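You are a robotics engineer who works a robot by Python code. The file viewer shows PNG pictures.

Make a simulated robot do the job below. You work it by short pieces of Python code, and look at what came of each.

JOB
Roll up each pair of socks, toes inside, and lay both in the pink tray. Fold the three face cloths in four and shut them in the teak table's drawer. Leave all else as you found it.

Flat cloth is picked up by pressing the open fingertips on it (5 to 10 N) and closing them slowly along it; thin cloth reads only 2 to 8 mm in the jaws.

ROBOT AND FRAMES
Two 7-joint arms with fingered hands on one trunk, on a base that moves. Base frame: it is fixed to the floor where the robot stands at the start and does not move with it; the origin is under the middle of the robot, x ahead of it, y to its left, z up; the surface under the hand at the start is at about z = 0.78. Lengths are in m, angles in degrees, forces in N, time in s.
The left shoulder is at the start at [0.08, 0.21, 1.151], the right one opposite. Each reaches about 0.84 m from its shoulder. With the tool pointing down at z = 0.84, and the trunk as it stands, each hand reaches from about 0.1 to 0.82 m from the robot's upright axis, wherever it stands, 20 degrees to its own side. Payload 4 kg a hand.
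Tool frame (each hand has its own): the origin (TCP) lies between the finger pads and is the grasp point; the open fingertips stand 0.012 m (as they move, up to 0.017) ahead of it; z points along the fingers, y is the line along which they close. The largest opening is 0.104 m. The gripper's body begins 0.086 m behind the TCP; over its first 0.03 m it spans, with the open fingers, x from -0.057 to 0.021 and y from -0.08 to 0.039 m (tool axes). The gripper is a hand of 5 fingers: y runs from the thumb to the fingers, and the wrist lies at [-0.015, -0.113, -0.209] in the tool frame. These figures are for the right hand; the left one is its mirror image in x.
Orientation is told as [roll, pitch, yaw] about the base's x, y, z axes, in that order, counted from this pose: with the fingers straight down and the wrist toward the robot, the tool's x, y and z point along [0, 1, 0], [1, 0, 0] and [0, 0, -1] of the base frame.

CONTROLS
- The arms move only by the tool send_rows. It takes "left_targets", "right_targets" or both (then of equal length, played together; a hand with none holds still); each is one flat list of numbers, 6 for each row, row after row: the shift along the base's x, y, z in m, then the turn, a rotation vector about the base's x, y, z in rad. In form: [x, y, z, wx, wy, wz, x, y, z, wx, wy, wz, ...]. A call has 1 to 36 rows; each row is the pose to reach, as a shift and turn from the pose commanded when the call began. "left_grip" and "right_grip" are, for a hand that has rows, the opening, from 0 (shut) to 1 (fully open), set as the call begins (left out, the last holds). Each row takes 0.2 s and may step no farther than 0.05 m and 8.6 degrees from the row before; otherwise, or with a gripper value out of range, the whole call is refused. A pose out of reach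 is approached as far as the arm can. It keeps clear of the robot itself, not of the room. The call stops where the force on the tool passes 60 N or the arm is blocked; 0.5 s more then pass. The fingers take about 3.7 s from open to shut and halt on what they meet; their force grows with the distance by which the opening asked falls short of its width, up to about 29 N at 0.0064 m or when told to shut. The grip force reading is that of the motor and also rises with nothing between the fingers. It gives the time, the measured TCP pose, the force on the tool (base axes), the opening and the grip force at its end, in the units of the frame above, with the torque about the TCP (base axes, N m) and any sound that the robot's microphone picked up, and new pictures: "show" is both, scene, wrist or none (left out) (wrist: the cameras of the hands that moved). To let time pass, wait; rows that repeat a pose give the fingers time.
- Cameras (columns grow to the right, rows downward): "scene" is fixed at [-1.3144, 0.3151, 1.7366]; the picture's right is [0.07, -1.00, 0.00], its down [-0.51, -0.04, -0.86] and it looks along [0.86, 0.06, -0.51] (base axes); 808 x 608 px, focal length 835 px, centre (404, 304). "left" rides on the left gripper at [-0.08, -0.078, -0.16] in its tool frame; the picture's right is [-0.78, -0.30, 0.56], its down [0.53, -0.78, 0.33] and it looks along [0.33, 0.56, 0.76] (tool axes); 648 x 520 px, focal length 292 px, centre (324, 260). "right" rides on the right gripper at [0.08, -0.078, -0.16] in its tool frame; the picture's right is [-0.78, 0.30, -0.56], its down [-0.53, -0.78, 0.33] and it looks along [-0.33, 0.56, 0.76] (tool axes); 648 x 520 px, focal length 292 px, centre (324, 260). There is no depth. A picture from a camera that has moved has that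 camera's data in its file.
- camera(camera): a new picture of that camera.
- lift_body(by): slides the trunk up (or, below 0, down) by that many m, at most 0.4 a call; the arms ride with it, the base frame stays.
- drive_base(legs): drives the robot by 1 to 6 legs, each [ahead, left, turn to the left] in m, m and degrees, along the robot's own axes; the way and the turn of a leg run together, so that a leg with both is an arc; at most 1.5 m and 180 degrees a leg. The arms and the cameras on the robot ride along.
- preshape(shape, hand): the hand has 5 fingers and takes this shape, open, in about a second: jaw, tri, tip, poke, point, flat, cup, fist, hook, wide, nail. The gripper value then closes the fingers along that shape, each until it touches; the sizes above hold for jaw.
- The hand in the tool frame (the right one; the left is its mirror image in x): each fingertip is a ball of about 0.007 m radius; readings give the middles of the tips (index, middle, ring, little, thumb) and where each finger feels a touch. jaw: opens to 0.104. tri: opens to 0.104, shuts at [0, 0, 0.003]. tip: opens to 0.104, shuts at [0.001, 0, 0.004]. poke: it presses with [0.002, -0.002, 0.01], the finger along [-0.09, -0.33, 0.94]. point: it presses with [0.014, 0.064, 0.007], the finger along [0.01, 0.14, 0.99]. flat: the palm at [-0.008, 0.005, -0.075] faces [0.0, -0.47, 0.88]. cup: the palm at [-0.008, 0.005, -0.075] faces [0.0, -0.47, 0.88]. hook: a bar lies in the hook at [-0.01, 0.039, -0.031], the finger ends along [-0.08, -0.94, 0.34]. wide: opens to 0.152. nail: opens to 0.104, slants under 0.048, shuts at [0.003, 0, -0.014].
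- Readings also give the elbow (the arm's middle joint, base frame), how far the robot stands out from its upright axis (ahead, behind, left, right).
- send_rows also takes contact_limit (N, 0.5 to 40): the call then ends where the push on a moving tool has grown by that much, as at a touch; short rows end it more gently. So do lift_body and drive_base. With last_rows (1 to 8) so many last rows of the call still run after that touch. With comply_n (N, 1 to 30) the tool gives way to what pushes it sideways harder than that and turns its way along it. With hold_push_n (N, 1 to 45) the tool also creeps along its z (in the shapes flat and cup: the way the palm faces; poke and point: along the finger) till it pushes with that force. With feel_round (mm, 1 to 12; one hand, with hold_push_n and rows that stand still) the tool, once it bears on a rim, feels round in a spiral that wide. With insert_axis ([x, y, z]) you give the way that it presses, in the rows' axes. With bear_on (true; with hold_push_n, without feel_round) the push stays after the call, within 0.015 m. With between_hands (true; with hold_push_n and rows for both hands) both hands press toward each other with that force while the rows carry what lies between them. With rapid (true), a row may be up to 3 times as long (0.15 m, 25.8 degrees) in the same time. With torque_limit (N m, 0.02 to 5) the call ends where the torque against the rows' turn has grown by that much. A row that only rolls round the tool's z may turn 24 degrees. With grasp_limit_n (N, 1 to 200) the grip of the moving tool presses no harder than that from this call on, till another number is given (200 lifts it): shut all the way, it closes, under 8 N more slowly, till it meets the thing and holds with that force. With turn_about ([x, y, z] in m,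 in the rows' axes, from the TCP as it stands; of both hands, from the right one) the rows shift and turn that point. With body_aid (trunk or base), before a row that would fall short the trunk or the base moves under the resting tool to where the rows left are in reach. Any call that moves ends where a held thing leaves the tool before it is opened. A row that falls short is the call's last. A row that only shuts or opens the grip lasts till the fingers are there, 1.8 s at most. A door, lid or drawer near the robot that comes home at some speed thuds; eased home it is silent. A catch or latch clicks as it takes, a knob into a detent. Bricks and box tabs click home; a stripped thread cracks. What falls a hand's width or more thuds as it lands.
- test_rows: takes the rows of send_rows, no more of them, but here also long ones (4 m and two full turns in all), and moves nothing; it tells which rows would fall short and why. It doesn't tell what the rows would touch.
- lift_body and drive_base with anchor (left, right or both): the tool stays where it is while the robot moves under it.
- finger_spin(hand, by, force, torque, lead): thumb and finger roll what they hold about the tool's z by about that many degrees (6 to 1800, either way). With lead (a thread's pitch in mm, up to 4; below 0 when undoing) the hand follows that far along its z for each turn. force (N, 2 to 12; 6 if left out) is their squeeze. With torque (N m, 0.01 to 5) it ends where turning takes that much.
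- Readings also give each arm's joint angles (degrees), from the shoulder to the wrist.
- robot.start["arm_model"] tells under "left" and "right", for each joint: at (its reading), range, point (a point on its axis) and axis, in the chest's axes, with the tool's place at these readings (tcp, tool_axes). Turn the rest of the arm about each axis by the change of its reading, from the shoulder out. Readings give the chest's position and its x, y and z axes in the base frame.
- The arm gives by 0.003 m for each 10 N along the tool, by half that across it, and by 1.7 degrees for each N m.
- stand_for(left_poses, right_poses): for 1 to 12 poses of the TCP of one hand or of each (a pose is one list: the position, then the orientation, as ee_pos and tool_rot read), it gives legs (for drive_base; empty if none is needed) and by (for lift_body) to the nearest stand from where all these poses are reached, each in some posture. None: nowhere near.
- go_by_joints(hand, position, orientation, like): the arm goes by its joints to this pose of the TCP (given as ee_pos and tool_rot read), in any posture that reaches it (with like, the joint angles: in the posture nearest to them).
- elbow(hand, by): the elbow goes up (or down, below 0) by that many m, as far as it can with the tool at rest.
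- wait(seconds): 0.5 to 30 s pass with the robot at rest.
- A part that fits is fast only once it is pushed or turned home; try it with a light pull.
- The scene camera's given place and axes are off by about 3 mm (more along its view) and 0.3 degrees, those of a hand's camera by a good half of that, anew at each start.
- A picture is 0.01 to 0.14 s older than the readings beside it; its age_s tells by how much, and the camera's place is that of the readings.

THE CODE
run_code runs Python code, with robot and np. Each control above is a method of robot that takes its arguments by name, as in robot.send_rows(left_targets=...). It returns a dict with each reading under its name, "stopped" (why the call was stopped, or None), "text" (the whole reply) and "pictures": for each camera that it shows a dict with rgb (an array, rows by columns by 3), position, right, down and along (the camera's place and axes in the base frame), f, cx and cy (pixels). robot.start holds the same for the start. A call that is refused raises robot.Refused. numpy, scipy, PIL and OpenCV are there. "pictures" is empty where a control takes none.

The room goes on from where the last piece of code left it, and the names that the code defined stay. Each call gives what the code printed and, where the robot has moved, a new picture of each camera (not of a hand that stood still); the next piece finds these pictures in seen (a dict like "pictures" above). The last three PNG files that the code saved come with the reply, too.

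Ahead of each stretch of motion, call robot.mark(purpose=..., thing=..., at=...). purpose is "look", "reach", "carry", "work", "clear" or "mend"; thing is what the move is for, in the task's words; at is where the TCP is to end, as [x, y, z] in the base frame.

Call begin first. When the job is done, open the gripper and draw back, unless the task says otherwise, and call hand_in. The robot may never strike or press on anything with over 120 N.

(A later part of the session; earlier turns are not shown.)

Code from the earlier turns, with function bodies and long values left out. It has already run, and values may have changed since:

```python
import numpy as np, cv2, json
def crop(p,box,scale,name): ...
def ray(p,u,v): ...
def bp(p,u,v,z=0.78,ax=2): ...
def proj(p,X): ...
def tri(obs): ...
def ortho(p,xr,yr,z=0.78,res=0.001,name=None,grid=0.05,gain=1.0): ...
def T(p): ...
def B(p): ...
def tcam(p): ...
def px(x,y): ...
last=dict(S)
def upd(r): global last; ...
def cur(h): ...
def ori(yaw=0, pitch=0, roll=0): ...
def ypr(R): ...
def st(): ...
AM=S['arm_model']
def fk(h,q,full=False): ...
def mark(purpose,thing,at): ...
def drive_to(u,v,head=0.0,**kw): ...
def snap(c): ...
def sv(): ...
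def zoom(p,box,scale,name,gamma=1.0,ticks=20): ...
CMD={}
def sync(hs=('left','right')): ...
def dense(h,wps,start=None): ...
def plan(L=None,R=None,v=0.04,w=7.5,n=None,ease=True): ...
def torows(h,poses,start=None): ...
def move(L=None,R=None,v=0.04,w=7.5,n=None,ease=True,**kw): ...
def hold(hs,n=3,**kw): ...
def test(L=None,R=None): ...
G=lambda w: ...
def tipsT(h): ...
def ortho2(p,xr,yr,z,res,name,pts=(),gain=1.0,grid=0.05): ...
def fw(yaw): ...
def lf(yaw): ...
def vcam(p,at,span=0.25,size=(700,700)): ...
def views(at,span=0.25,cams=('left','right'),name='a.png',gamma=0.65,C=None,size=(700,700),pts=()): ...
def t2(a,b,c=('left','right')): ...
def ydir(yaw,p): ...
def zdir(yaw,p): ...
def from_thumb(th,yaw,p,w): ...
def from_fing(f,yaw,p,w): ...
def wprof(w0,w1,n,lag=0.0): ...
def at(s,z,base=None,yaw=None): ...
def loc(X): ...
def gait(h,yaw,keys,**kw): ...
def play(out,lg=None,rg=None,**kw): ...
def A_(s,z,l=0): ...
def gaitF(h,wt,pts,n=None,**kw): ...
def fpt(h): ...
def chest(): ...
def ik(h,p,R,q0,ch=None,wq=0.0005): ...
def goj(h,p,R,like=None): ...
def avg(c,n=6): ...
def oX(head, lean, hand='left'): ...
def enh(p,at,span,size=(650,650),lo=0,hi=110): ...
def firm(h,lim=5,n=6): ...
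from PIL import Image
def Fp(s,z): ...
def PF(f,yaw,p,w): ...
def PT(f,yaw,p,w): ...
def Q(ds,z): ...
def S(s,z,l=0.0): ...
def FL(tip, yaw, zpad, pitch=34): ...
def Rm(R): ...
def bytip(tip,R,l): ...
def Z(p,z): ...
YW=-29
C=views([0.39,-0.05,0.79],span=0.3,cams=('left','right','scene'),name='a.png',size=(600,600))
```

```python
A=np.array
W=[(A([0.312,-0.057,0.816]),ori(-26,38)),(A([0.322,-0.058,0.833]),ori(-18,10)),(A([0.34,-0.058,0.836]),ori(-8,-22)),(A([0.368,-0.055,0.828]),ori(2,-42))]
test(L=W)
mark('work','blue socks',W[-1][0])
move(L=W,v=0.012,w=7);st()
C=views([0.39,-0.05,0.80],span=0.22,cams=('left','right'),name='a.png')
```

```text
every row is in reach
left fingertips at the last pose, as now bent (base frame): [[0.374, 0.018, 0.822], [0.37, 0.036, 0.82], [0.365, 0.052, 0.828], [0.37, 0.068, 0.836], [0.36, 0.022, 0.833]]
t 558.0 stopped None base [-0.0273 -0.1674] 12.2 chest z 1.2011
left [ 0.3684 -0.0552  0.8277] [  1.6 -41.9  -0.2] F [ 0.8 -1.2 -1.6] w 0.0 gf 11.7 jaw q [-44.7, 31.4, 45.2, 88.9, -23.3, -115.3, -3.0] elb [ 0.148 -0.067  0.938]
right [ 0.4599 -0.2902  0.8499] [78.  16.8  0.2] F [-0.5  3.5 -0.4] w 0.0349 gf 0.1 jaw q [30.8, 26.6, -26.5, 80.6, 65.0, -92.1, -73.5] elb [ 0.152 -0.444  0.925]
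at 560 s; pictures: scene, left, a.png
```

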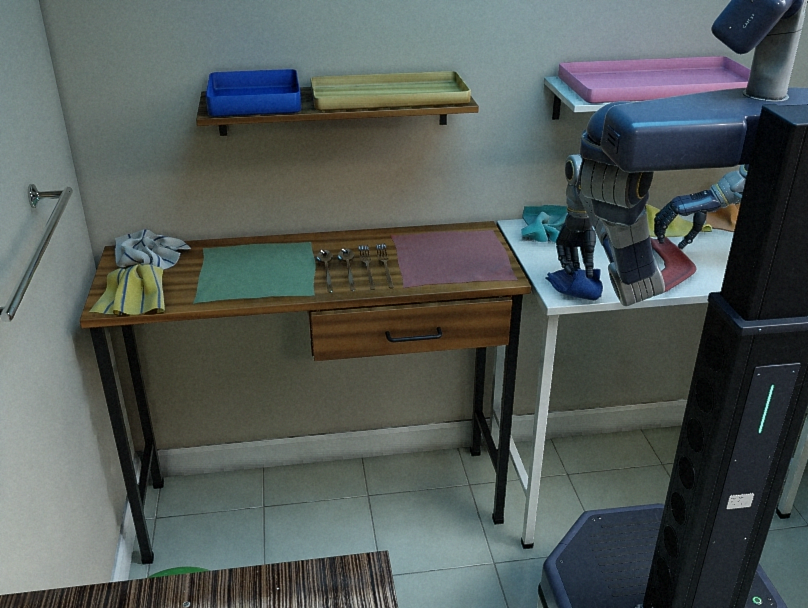

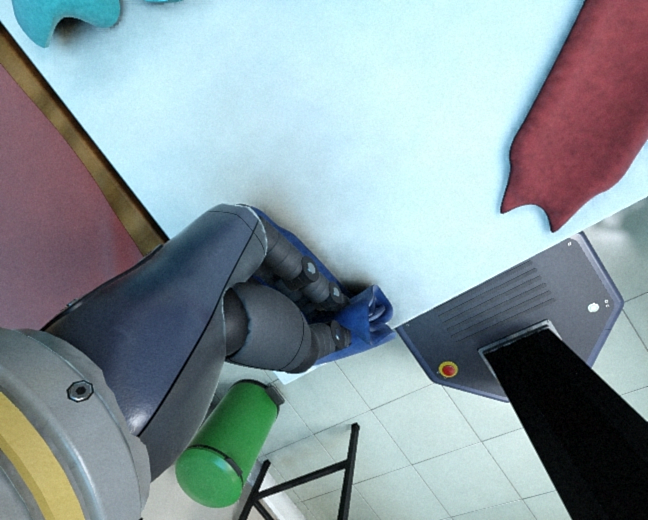

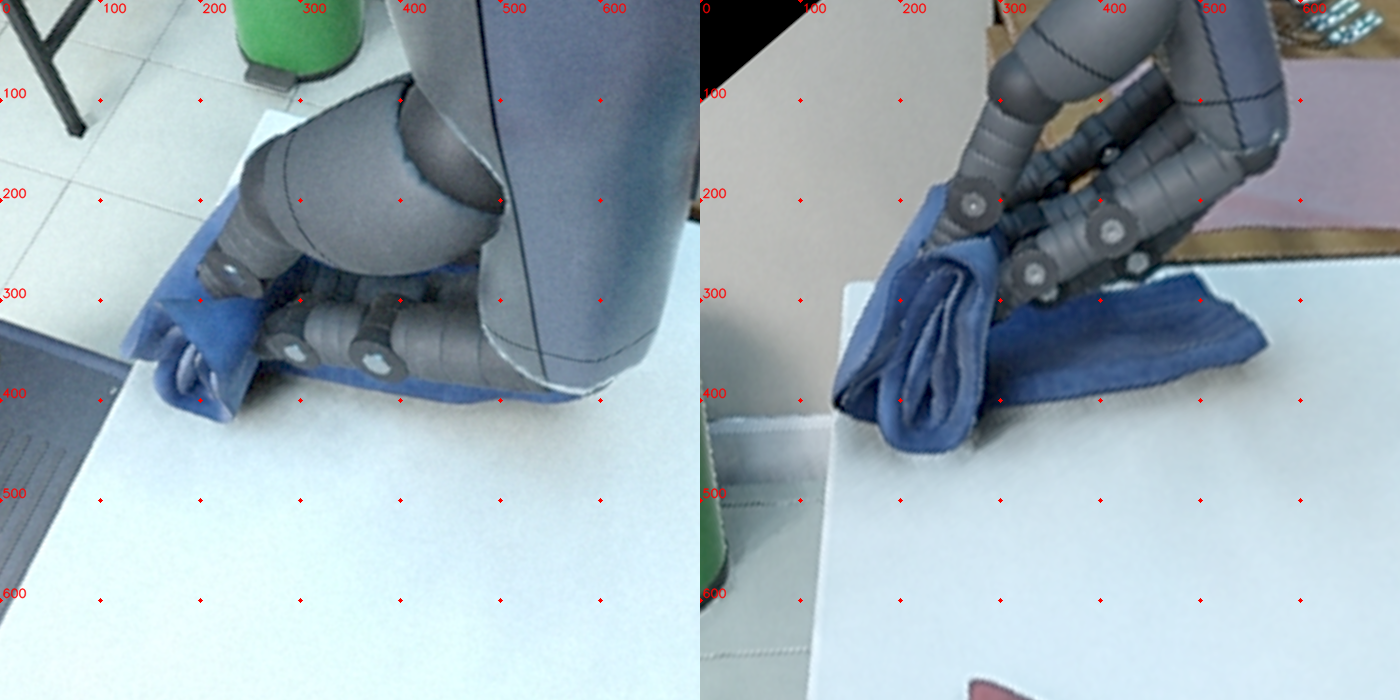

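```python
W=[(A([0.383,-0.051,0.823]),ori(7,-48)),(A([0.396,-0.047,0.815]),ori(11,-53))]
test(L=W)
move(L=W,v=0.01,w=6);st()
C=views([0.40,-0.05,0.80],span=0.22,cams=('left','right'),name='a.png')
```

```text
every row is in reach
left fingertips at the last pose, as now bent (base frame): [[0.399, 0.032, 0.81], [0.392, 0.048, 0.808], [0.386, 0.065, 0.815], [0.39, 0.082, 0.821], [0.387, 0.035, 0.823]]
t 561.3 stopped None base [-0.0273 -0.1674] 12.2 chest z 1.2011
left [ 0.3967 -0.0475  0.8147] [ 10.7 -52.8  -0.2] F [ 0.8 -2.2 -1.6] w 0.0 gf 12.0 jaw q [-35.2, 41.6, 48.6, 70.2, -30.0, -114.8, 0.3] elb [ 0.201 -0.077  0.968]
right [ 0.4597 -0.2903  0.85  ] [78.  16.8  0.2] F [-0.5  3.6 -0.3] w 0.0349 gf 0.0 jaw q [30.8, 26.5, -26.5, 80.7, 65.0, -92.1, -73.4] elb [ 0.152 -0.444  0.925]
at 561 s; pictures: scene, left, a.png
```

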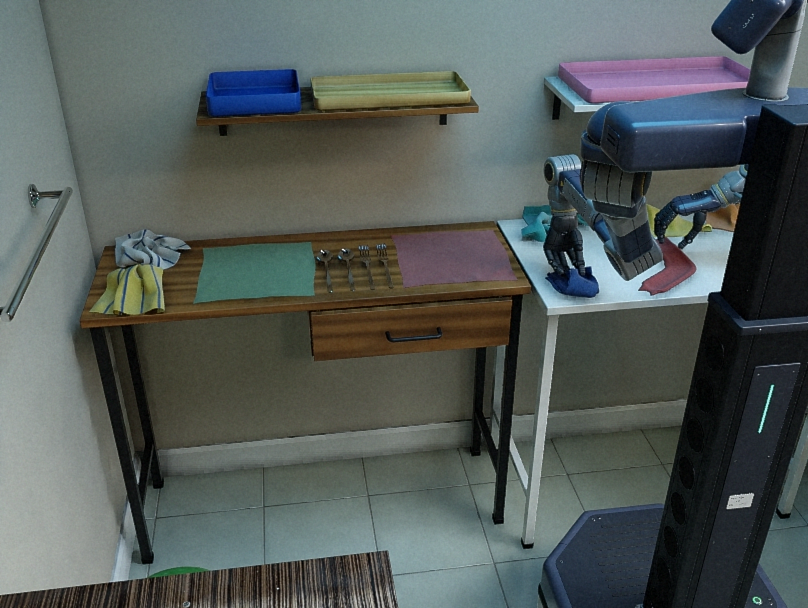

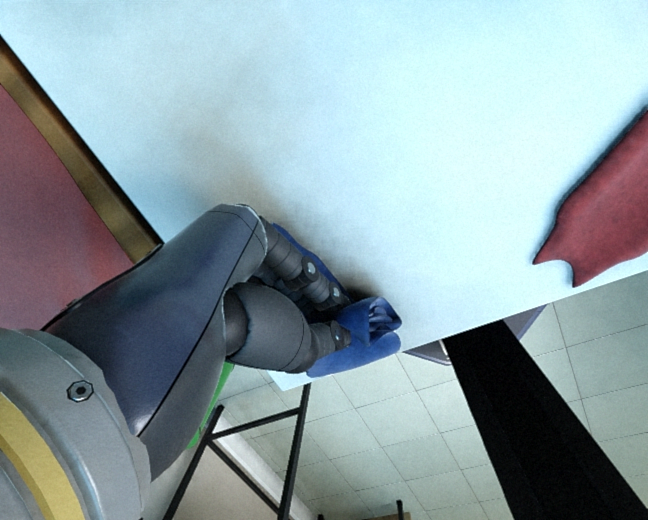

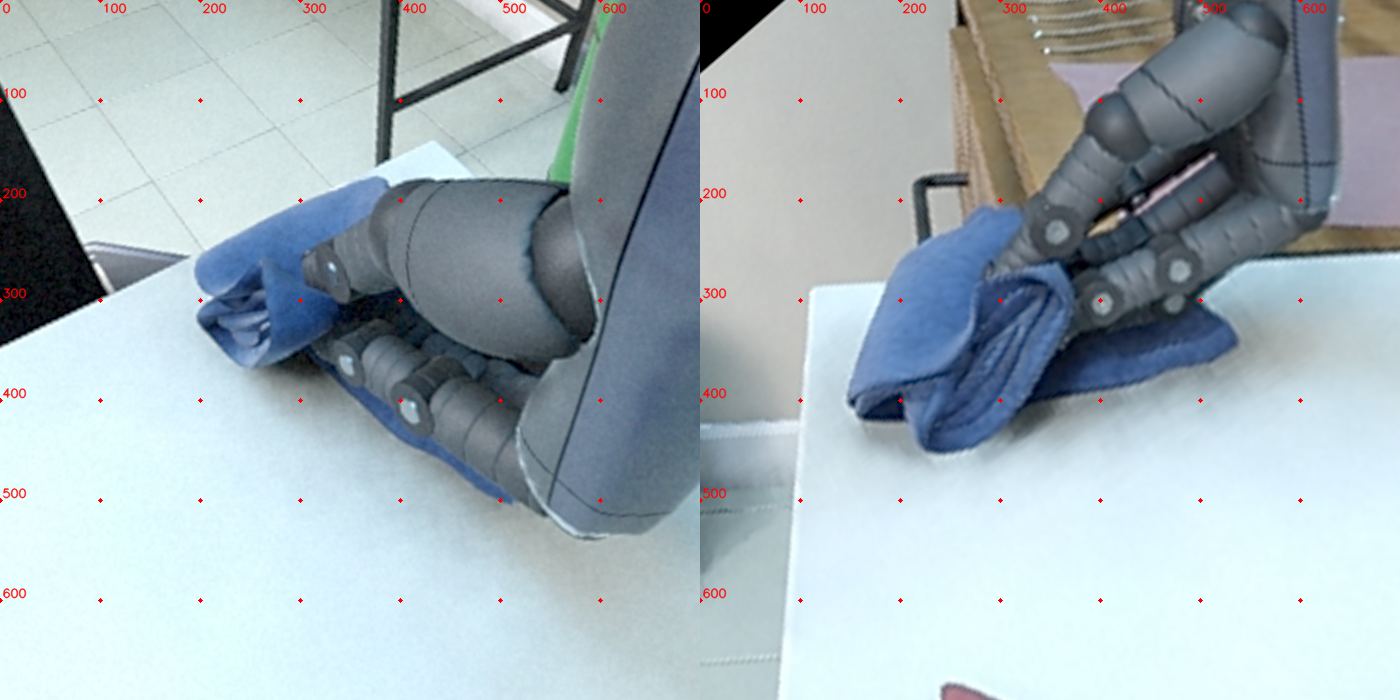

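```python
YW=12
p,R=CMD['left'];th=p-0.0075*ydir(11,-53)+0.003*zdir(11,-53);print(th)
th=th+0.002*fw(YW)
gait('left',YW,[(0.036,[(Z(th,0.821),-34),(Z(th,0.818),-15),(Z(th,0.811),3),(Z(th,0.803),16)])]);st();print(tipsT('left'))
C=views([0.40,-0.05,0.80],span=0.22,cams=('left','right'),name='a.png')
```

```text
[ 0.3892 -0.0483  0.8192]
t 563.9 stopped None base [-0.0273 -0.1674] 12.2 chest z 1.201
left [ 0.4149 -0.0431  0.8126] [11.9 16.2  0. ] F [0.7 0.3 0.3] w 0.0365 gf 0.1 jaw q [-74.8, -13.5, 38.1, 110.4, -34.2, -66.3, 56.4] elb [0.02  0.123 0.913]
right [ 0.4597 -0.2899  0.8501] [78.  16.8  0.2] F [ 0.1  3.3 -0.2] w 0.0349 gf 0.1 jaw q [30.7, 26.7, -26.5, 80.5, 65.0, -92.0, -73.5] elb [ 0.153 -0.444  0.925]
[[ 0.4414 -0.0437  0.8157]
 [ 0.4379 -0.027   0.8162]
 [ 0.4339 -0.0107  0.8198]
 [ 0.4278  0.0035  0.832 ]
 [ 0.3916 -0.0482  0.8025]]
at 564 s; pictures: scene, left, a.png
```

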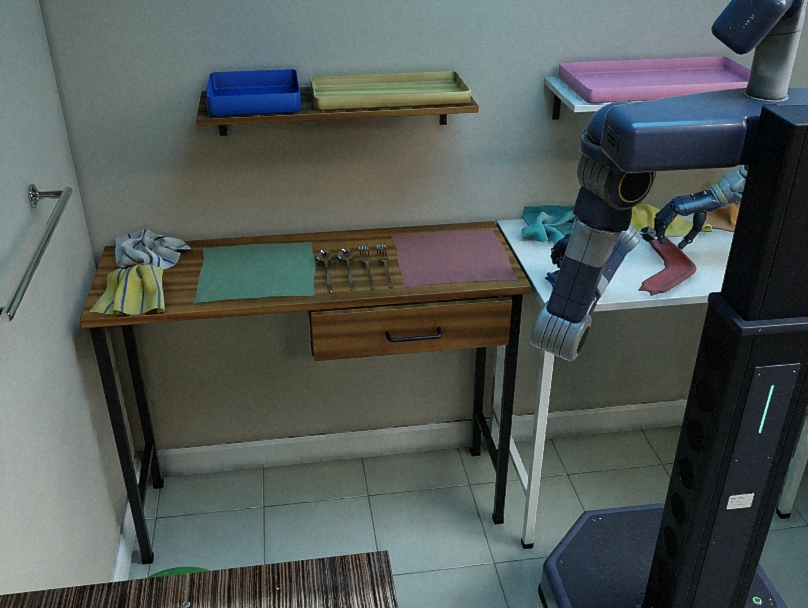

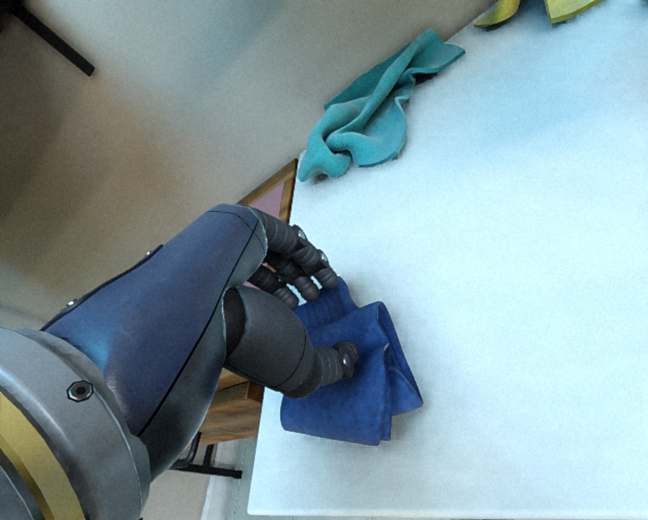

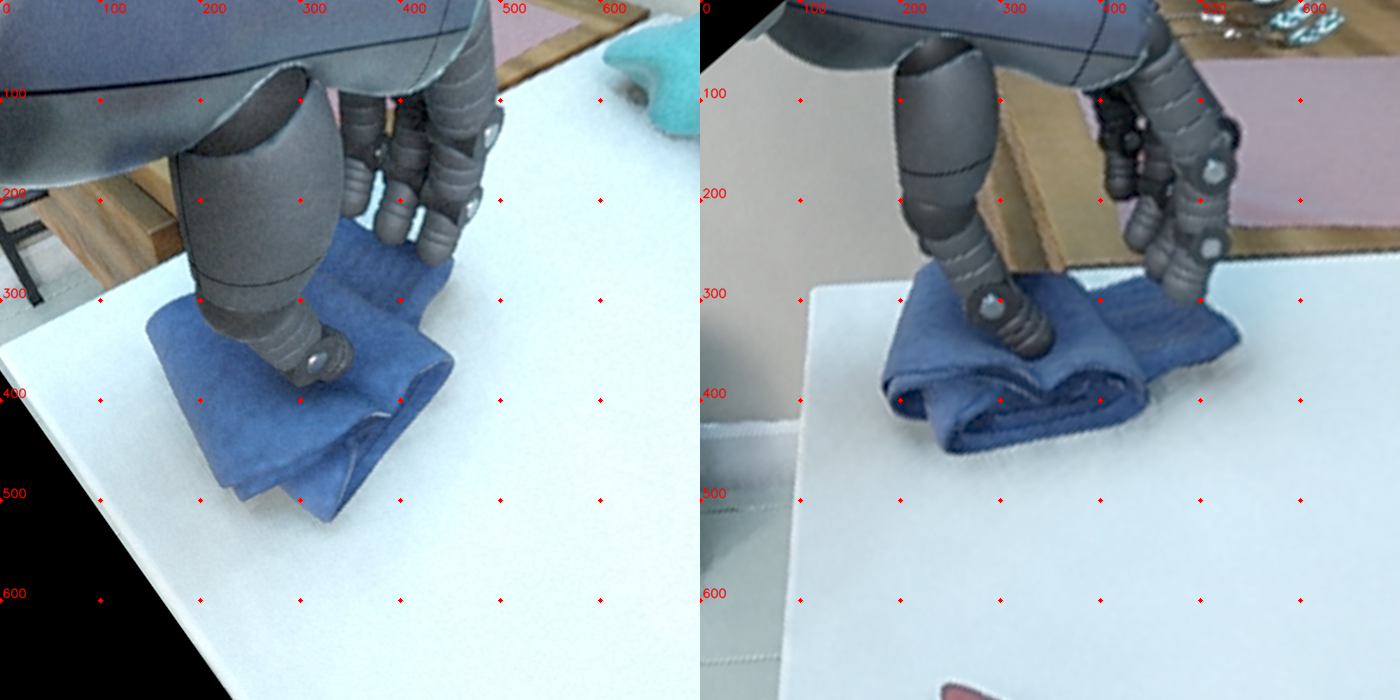

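```python
t2((222,487),(183,387));t2((452,362),(445,395));t2((452,262),(540,335));t2((330,520),(248,450));t2((148,325),(222,270))
ortho2(C['left'],(0.30,0.52),(-0.15,0.07),0.792,0.0004,'b.png',gain=1.2,grid=0.02);
```

```text
[ 0.3458 -0.0611  0.7957] err 0.0019
[ 0.4262 -0.0707  0.7931] err 0.0006
[ 0.4645 -0.0358  0.7927] err 0.0016
[ 0.3643 -0.084   0.7861] err 0.0016
[ 0.3588 -0.0041  0.8075] err 0.0035
at 564 s; pictures: b.png
```

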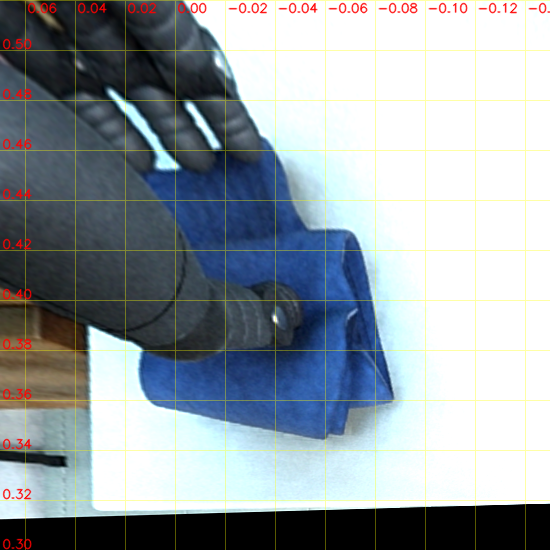

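```python
print(AM['left']['range'])
print([l for l in last['text'].split('\n') if 'trunk' in l or 'stands' in l])
c,Rc=chest();print(c,Rc)
def chain(h,poses,q0,ch):
    q=np.array(q0,float);out=[]
    for p,R in poses:
        q,e,a,pts=ik(h,p,R,q,ch);out.append((q.round(0),round(e,3),round(a,1),pts[3].round(2)))
    return out
for bu,bv in [(0.03,-0.167),(0.06,-0.33)]:
  ch=(c+A([bu+0.027,bv+0.167,0.26]),Rc)
  for yaw in (0,-30,-60,-90):
    ps=[(A([0.63,-0.2,1.23]),ori(yaw,0)),(A([0.63,-0.2,1.21]),ori(yaw,-25)),(A([0.63,-0.2,1.195]),ori(yaw,-45))]
    print(bu,bv,yaw)
    for o in chain('left',ps,[-60,-30,20,60,0,-80,0],ch): print('   ',*o)
```

```text
[[-107.0, 107.0], [-66.0, 124.0], [-147.0, 147.0], [2.0, 147.0], [-164.0, 164.0], [-115.0, 115.0], [-172.0, 172.0]]
[]
[-0.023  -0.1665  1.201 ] [[ 1.     -0.0019  0.0017]
 [ 0.0019  1.     -0.0001]
 [-0.0017  0.0001  1.    ]]
0.03 -0.167 0
    [-38.  53.  15.  71. -26. -87.  18.] 0.0 0.0 [ 0.29 -0.1   1.26]
    [-31.  70.  20.  39. -23. -96.  17.] 0.0 0.0 [ 0.35 -0.1   1.34]
    [-22.  86.  23.   2. -20. -92.  21.] 0.019 2.8 [ 0.39 -0.07  1.42]
0.03 -0.167 -30
    [-32.  52.  16.  72.  -5. -87. -14.] 0.0 0.0 [ 0.3  -0.08  1.26]
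    [-27.  71.  13.  36. -10. -94. -10.] 0.0 0.0 [ 0.36 -0.09  1.35]
    [-25.  86.  11.   2. -12. -92.  -6.] 0.026 4.0 [ 0.38 -0.08  1.42]
0.03 -0.167 -60
    [-25.  57.  16.  62.  13. -92. -44.] 0.0 0.0 [ 0.33 -0.06  1.28]
    [-25.  74.   6.  30.   1. -94. -37.] 0.0 0.0 [ 0.37 -0.08  1.36]
    [-28.  86.   1.   2.  -5. -91. -33.] 0.024 3.6 [ 0.38 -0.1   1.42]
0.03 -0.167 -90
    [-20.  68.  18.  41.  20. -99. -73.] 0.0 0.0 [ 0.37 -0.05  1.33]
    [-24.  77.   5.  23.   7. -96. -66.] 0.0 0.0 [ 0.37 -0.08  1.37]
    [-30.  86.  -4.   2.  -3. -90. -60.] 0.011 1.7 [ 0.37 -0.11  1.42]
0.06 -0.33 0
    [-26.  42.  22.  94. -17. -95.  -3.] 0.0 0.0 [ 0.31 -0.21  1.23]
    [ -20.   57.   22.   67.  -20. -108.   -3.] 0.0 0.0 [ 0.37 -0.21  1.28]
    [ -13.   70.   22.   35.  -21. -110.    0.] 0.0 0.0 [ 0.41 -0.19  1.34]
0.06 -0.33 -30
    [ -17.   44.   22.   90.    5. -100.  -32.] 0.0 0.0 [ 0.33 -0.18  1.23]
    [ -14.   57.   14.   64.   -7. -109.  -27.] 0.0 0.0 [ 0.37 -0.18  1.28]
    [ -13.   70.    9.   33.  -12. -110.  -23.] 0.0 0.0 [ 0.41 -0.19  1.34]
0.06 -0.33 -60
    [  -9.   50.   20.   77.   19. -108.  -57.] 0.0 0.0 [ 0.36 -0.16  1.26]
    [ -10.   58.    7.   61.    4. -112.  -52.] 0.0 0.0 [ 0.38 -0.17  1.29]
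    [ -13.   66.   -1.   39.   -5. -111.  -48.] 0.0 0.0 [ 0.4  -0.18  1.32]
0.06 -0.33 -90
    [ -24.   77.   71.   58.  -34. -115. -111.] 0.0 0.0 [ 0.4  -0.25  1.39]
    [ -32.   73.   59.   57.  -46. -108. -103.] 0.0 0.0 [ 0.37 -0.28  1.36]
    [ -36.   69.   51.   51.  -56. -103.  -94.] 0.0 0.0 [ 0.36 -0.29  1.34]
at 564 s; pictures: none, as the robot has not moved
```

```python
YW=-4;p0=A([0.322,-0.036,0.779])
mark('reach','blue socks',S(-0.012,0.80))
W=[PT(Z(th,0.822)-0.004*fw(12),10,14,0.042),PF(S(0.085,0.83),2,10,0.055),PF(S(0.066,0.818),YW,8,0.06),PF(S(0.063,0.802),YW,8,0.06)]
test(L=W)
move(L=W,v=0.018,lg=G(0.06));st();print(tipsT('left'))
C=views([0.37,-0.05,0.80],span=0.22,cams=('left','right'),name='a.png')
```

```text
every row is in reach
left fingertips at the last pose, as now bent (base frame): [[0.374, 0.035, 0.8], [0.371, 0.052, 0.8], [0.369, 0.069, 0.804], [0.366, 0.084, 0.816], [0.323, 0.034, 0.794]]
t 566.1 stopped None base [-0.0273 -0.1675] 12.2 chest z 1.201
left [ 0.3468 -0.0378  0.8019] [-4.1  8.   0.1] F [ 0.2 -1.8  4.2] w 0.0601 gf 0.0 jaw q [-72.8, -29.9, 33.9, 120.6, -15.0, -61.3, 46.8] elb [-0.005  0.198  0.949]
right [ 0.4595 -0.2898  0.8502] [78.  16.8  0.2] F [-0.   3.2 -0.2] w 0.0349 gf 0.1 jaw q [30.7, 26.7, -26.5, 80.4, 65.0, -92.0, -73.5] elb [ 0.153 -0.444  0.925]
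[[ 0.3839 -0.0468  0.8034]
 [ 0.3846 -0.0302  0.8024]
 [ 0.3851 -0.0123  0.8072]
 [ 0.3875  0.0017  0.8193]
 [ 0.3093 -0.0354  0.7942]]
at 566 s; pictures: scene, left, a.png
```

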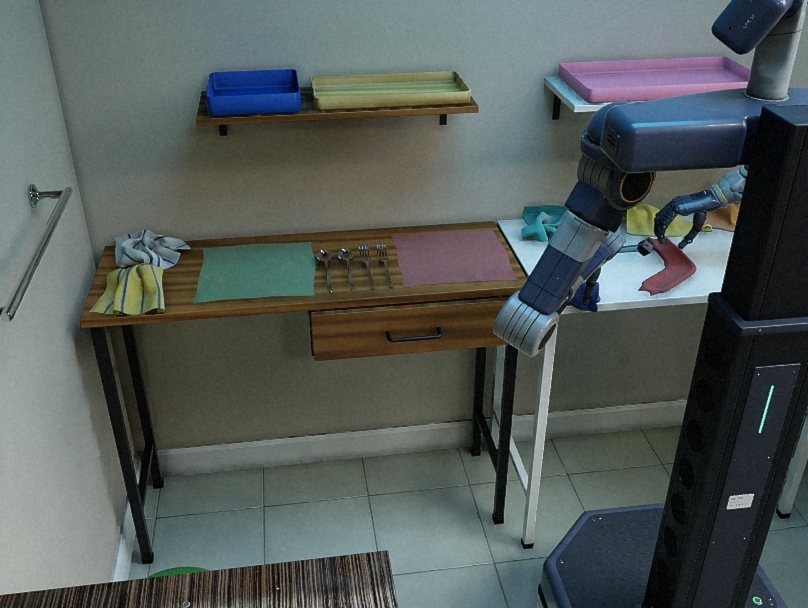

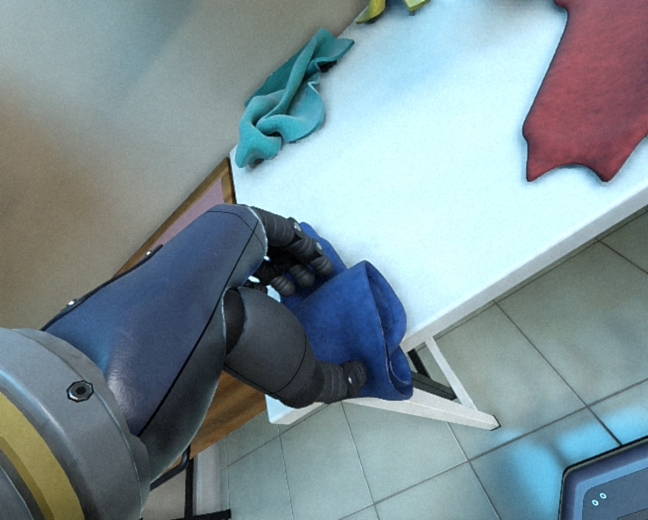

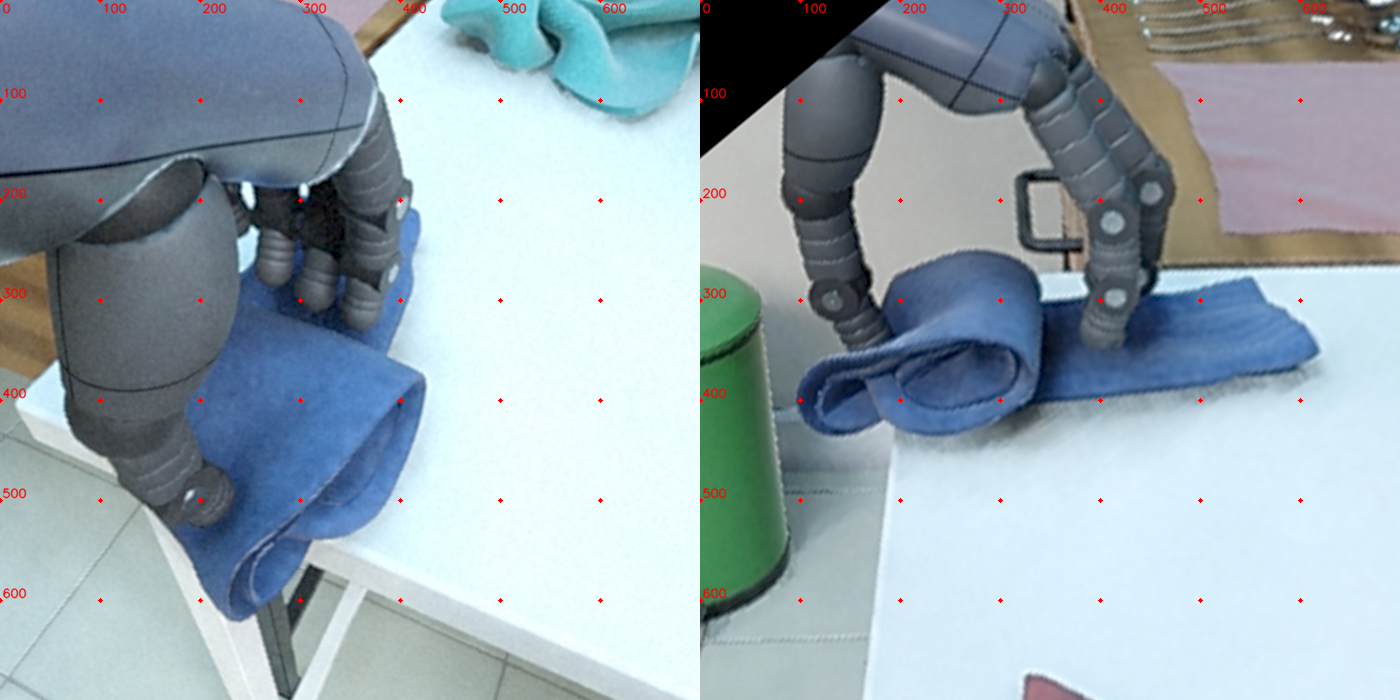

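```python
mark('mend','blue socks',[0.40,-0.04,0.82])
W=[PT(A([0.322,-0.0365,0.801]),-3,16,0.06),PT(A([0.338,-0.038,0.807]),-1,22,0.06),PT(A([0.356,-0.040,0.811]),2,24,0.06)]
test(L=W)
move(L=W,v=0.008,w=5);st();print(tipsT('left'))
C=views([0.38,-0.05,0.80],span=0.22,cams=('left','right'),name='a.png')
```

```text
every row is in reach
left fingertips at the last pose, as now bent (base frame): [[0.425, 0.048, 0.84], [0.42, 0.065, 0.84], [0.415, 0.081, 0.844], [0.409, 0.094, 0.856], [0.356, 0.037, 0.81]]
t 568.4 stopped None base [-0.0273 -0.1674] 12.2 chest z 1.2012
left [ 0.3889 -0.0389  0.8287] [ 2.  24.2 -0.1] F [-0.9 -1.3  0.2] w 0.059 gf 0.1 jaw q [-67.8, -27.5, 26.0, 117.1, -40.2, -54.2, 63.7] elb [-0.012  0.183  0.943]
right [ 0.4598 -0.2898  0.85  ] [78.  16.8  0.2] F [-0.   3.1 -0.1] w 0.0349 gf 0.0 jaw q [30.7, 26.7, -26.5, 80.4, 65.0, -92.0, -73.5] elb [ 0.153 -0.444  0.925]
[[ 0.4248 -0.044   0.8407]
 [ 0.4241 -0.0274  0.8395]
 [ 0.4215 -0.0096  0.8438]
 [ 0.419   0.0046  0.8558]
 [ 0.355  -0.0403  0.8108]]
at 568 s; pictures: scene, left, a.png
```

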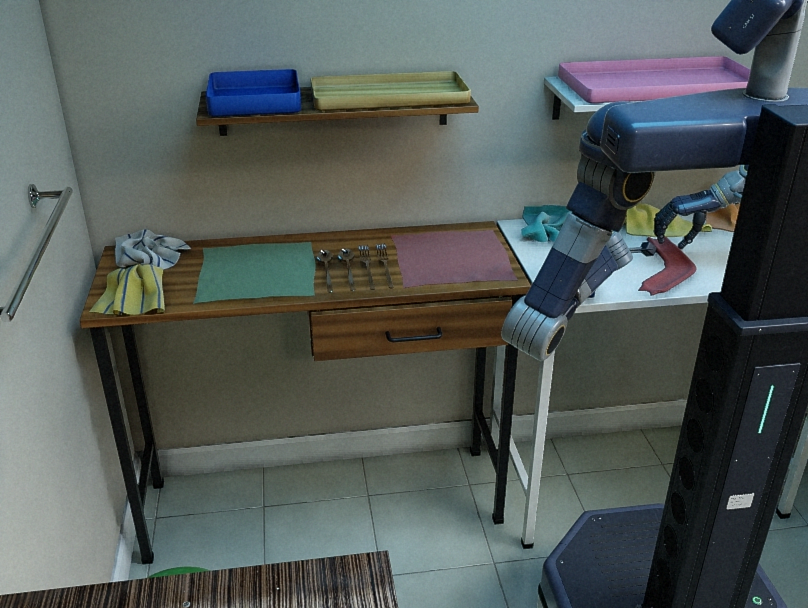

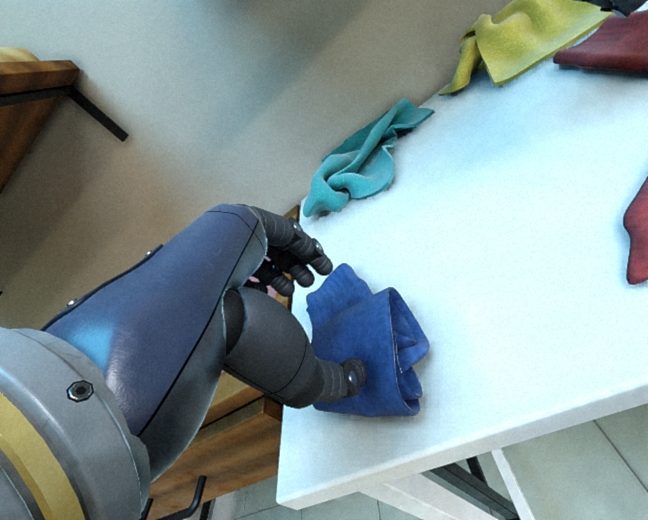

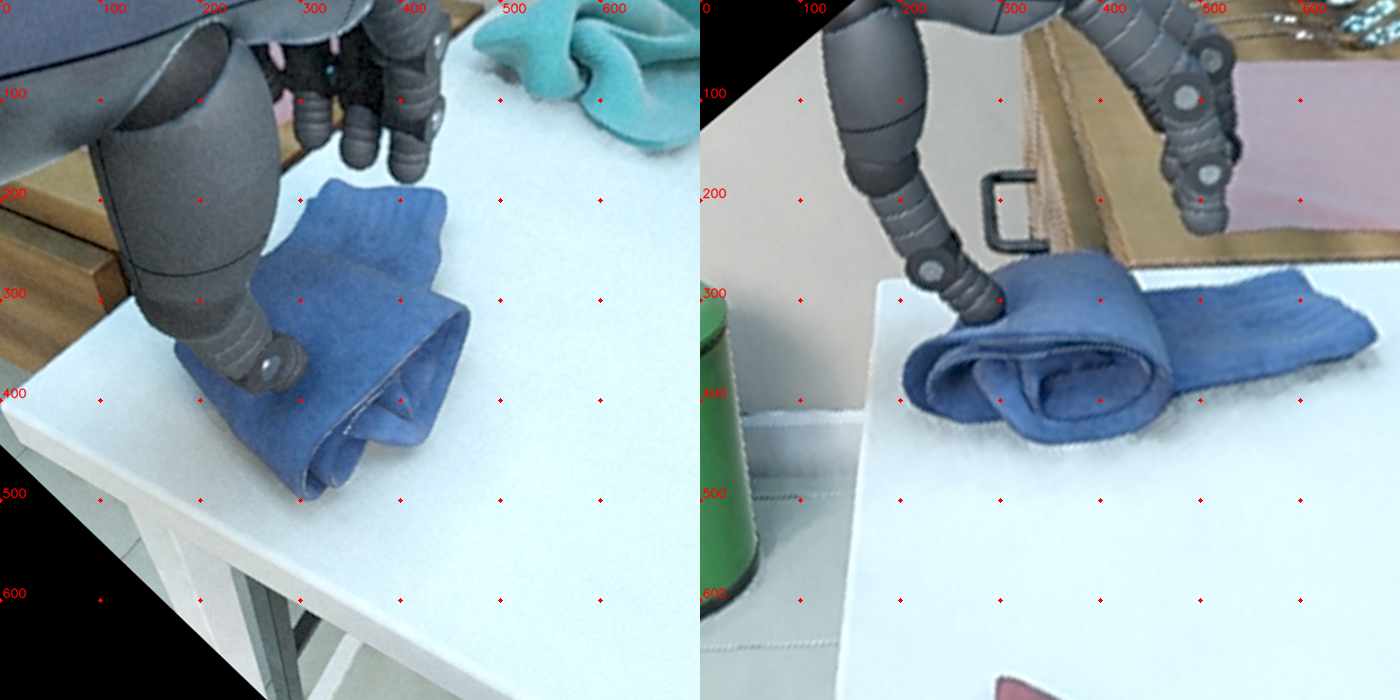

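```python
t2((302,495),(205,385));t2((468,312),(470,385));t2((445,192),(678,338))
mark('work','blue socks',[0.43,-0.03,0.83])
W=[PT(A([0.375,-0.038,0.813]),6,24,0.06),PT(A([0.40,-0.033,0.813]),10,24,0.06)]
move(L=W,v=0.008,w=5);st();print(tipsT('left'))
C=views([0.41,-0.05,0.80],span=0.22,cams=('left','right'),name='a.png')
```

```text
[ 0.3332 -0.063   0.7948] err 0.0021
[ 0.4144 -0.0752  0.8006] err 0.0004
[ 0.4917 -0.0321  0.792 ] err 0.0007
t 570.5 stopped None base [-0.0273 -0.1674] 12.2 chest z 1.2012
left [ 0.4328 -0.0272  0.8309] [ 9.7 24.1  0.2] F [-0.4 -1.2 -1. ] w 0.059 gf 0.0 jaw q [-66.0, -16.1, 32.3, 111.2, -39.7, -56.8, 57.5] elb [0.004 0.13  0.918]
right [ 0.4598 -0.29    0.85  ] [78.  16.8  0.2] F [-0.   3.1 -0.1] w 0.0349 gf 0.1 jaw q [30.7, 26.6, -26.5, 80.5, 65.0, -92.0, -73.5] elb [ 0.153 -0.444  0.925]
[[ 0.4691 -0.0273  0.8428]
 [ 0.4661 -0.011   0.8417]
 [ 0.461   0.0063  0.8461]
 [ 0.4567  0.0199  0.8582]
 [ 0.3993 -0.0331  0.8131]]
at 571 s; pictures: scene, left, a.png
```

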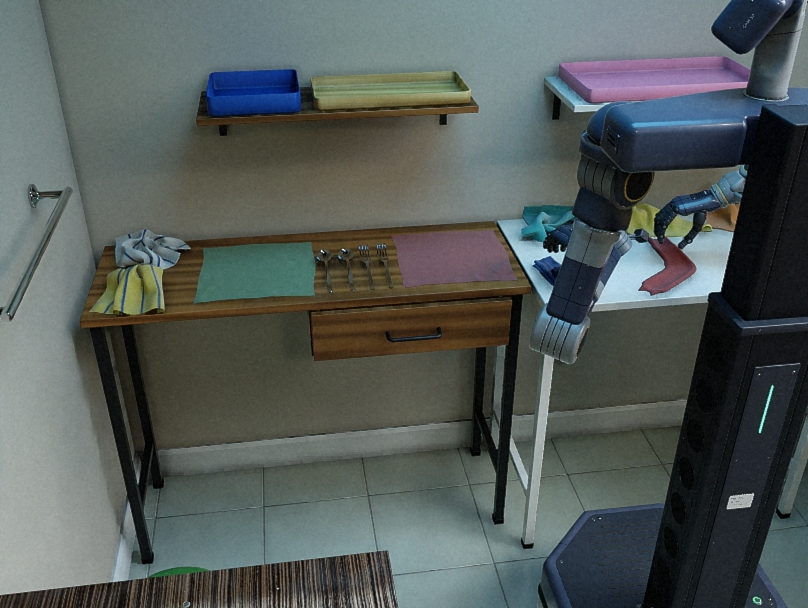

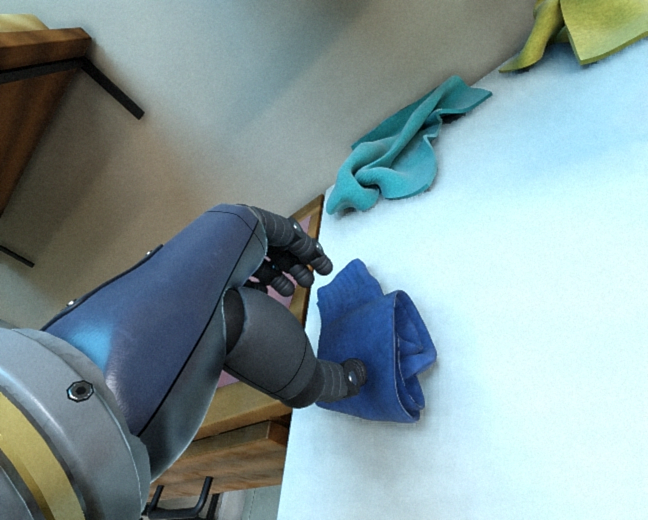

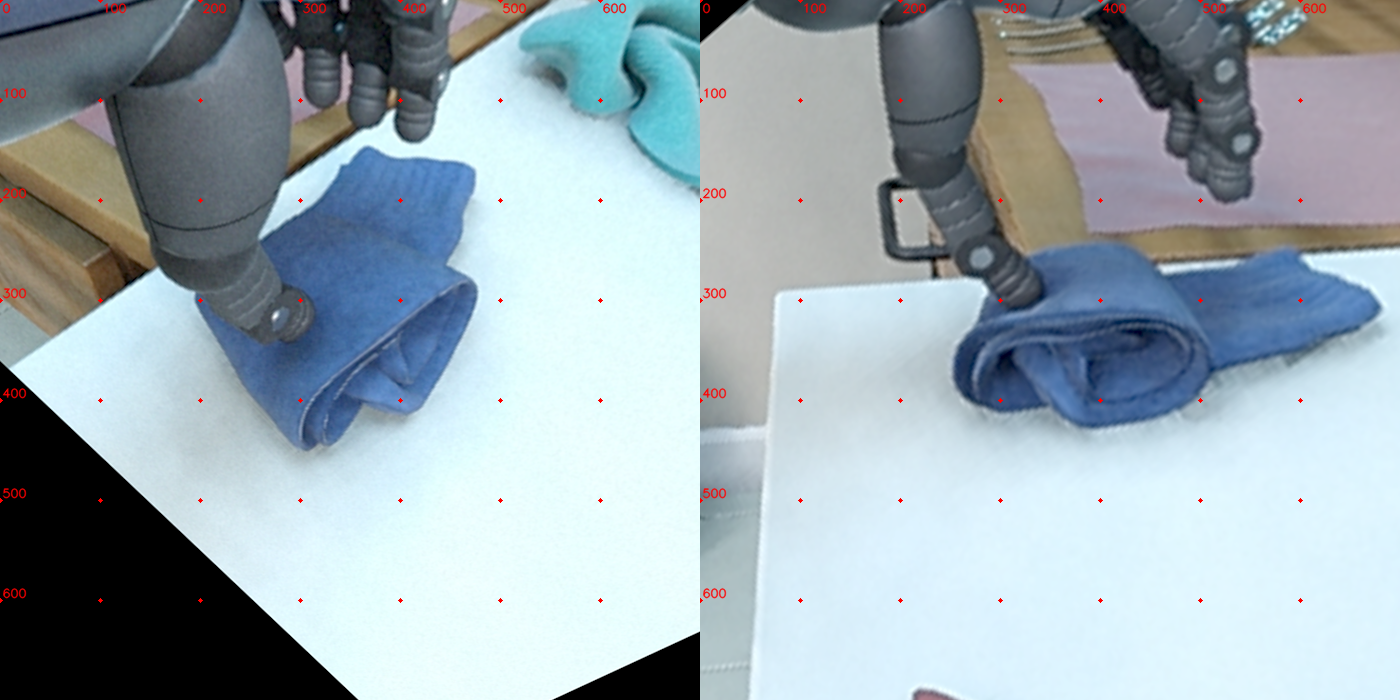

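```python
t2((302,447),(255,370));t2((476,295),(510,362));t2((474,168),(682,308));t2((415,412),(385,425));t2((405,385),(392,398));t2((365,148),(592,252))
ortho2(C['left'],(0.34,0.56),(-0.13,0.09),0.80,0.0004,'b.png',gain=1.2,grid=0.02);
```

```text
[ 0.377  -0.0612  0.7999] err 0.0026
[ 0.4566 -0.0674  0.8006] err 0.0006
[ 0.5326 -0.0207  0.7921] err 0.0003
[ 0.4156 -0.0734  0.7844] err 0.0020
[ 0.419  -0.0665  0.7896] err 0.0020
[0.515  0.0271 0.7933] err 0.0009
at 571 s; pictures: b.png
```

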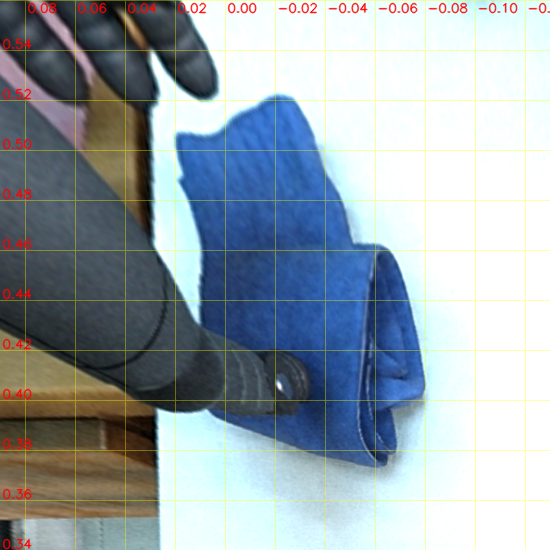

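```python
mark('reach','blue socks',[0.39,-0.032,0.80])
th=A([0.3993,-0.0331,0.813])
gait('left',6,[(0.013,[(th,22,9),(th,14,8),(th,2,7),(Z(th,0.812),-20,6)])]);st();print(tipsT('left'))
C=views([0.42,-0.05,0.80],span=0.22,cams=('left','right'),name='a.png')
```

```text
> stopped in row 13 (left hand): the held thing left the tool; the commanded pose is now the measured one
t 573.7 stopped stopped in row 13 (left hand): the held thing left the tool; the commanded pose is now the measured one base [-0.0273 -0.1674] 12.2 chest z 1.2015
left [ 0.4129 -0.0323  0.8102] [  5.6 -19.5  -0.2] F [ 0.9 -1.1 -0.6] w 0.0126 gf 0.0 jaw q [-52.0, 21.2, 50.6, 98.9, -18.0, -94.2, 2.2] elb [ 0.102 -0.042  0.917]
right [ 0.4592 -0.2901  0.8503] [78.  16.8  0.2] F [0.1 2.6 0. ] w 0.0349 gf 0.0 jaw q [30.8, 26.5, -26.5, 80.6, 65.0, -92.0, -73.5] elb [ 0.152 -0.444  0.925]
[[ 0.4246 -0.0374  0.8017]
 [ 0.424  -0.0198  0.8023]
 [ 0.422  -0.0031  0.8049]
 [ 0.4236  0.0125  0.8182]
 [ 0.3989 -0.0338  0.8119]]
at 574 s; pictures: scene, left, a.png
```

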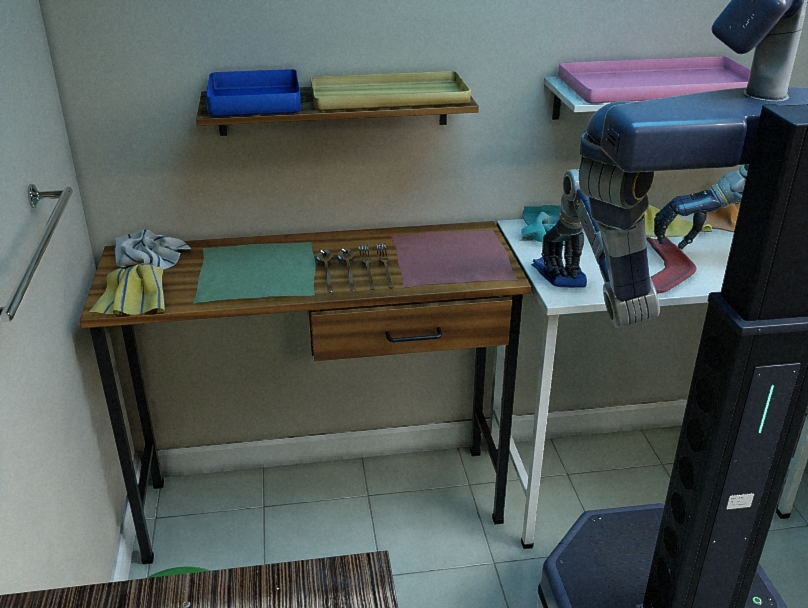

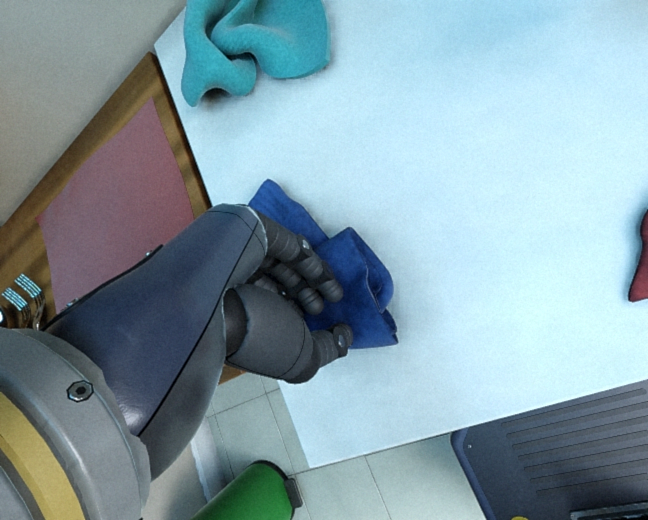

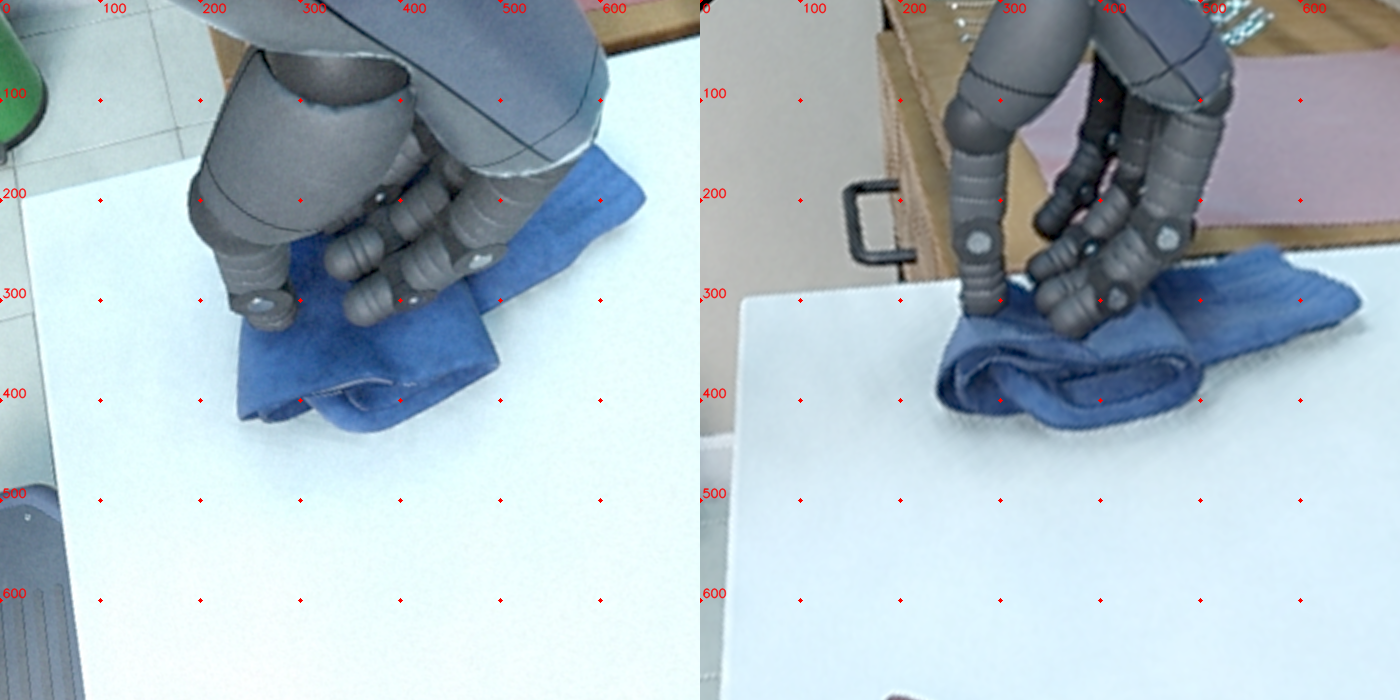

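```python
f0=fpt('left');print(f0)
YW=3
def Fq(u,z): return A([u,f0[1]-(f0[0]-u)*0.12,z])
gaitF('left',0.062,[(Fq(f0[0],0.8005),-27,5),(Fq(f0[0]-0.003,0.8002),-27,5),(Fq(f0[0]-0.012,0.800),-18,4),(Fq(f0[0]-0.028,0.800),-4,4),(Fq(f0[0]-0.045,0.800),7,4)]);st();print(tipsT('left'))
C=views([0.38,-0.05,0.80],span=0.22,cams=('left','right'),name='a.png')
```

```text
[ 0.4245 -0.0312  0.8018]
t 576.8 stopped None base [-0.0273 -0.1674] 12.2 chest z 1.2015
left [ 0.3417 -0.0386  0.8005] [4.1 7.3 0.2] F [ 1.6 -1.1  2.4] w 0.0609 gf 0.2 jaw q [-71.2, -26.3, 29.3, 120.0, -22.6, -68.6, 54.8] elb [-0.003  0.181  0.94 ]
right [ 0.4596 -0.2897  0.8502] [78.  16.8  0.2] F [-0.3  2.4  0.7] w 0.0349 gf 0.0 jaw q [30.7, 26.7, -26.5, 80.4, 65.0, -92.0, -73.6] elb [ 0.153 -0.444  0.925]
[[ 0.3787 -0.0407  0.802 ]
 [ 0.3777 -0.0244  0.801 ]
 [ 0.3776 -0.0078  0.8045]
 [ 0.3752  0.0053  0.8168]
 [ 0.3032 -0.0414  0.793 ]]
at 577 s; pictures: scene, left, a.png
```

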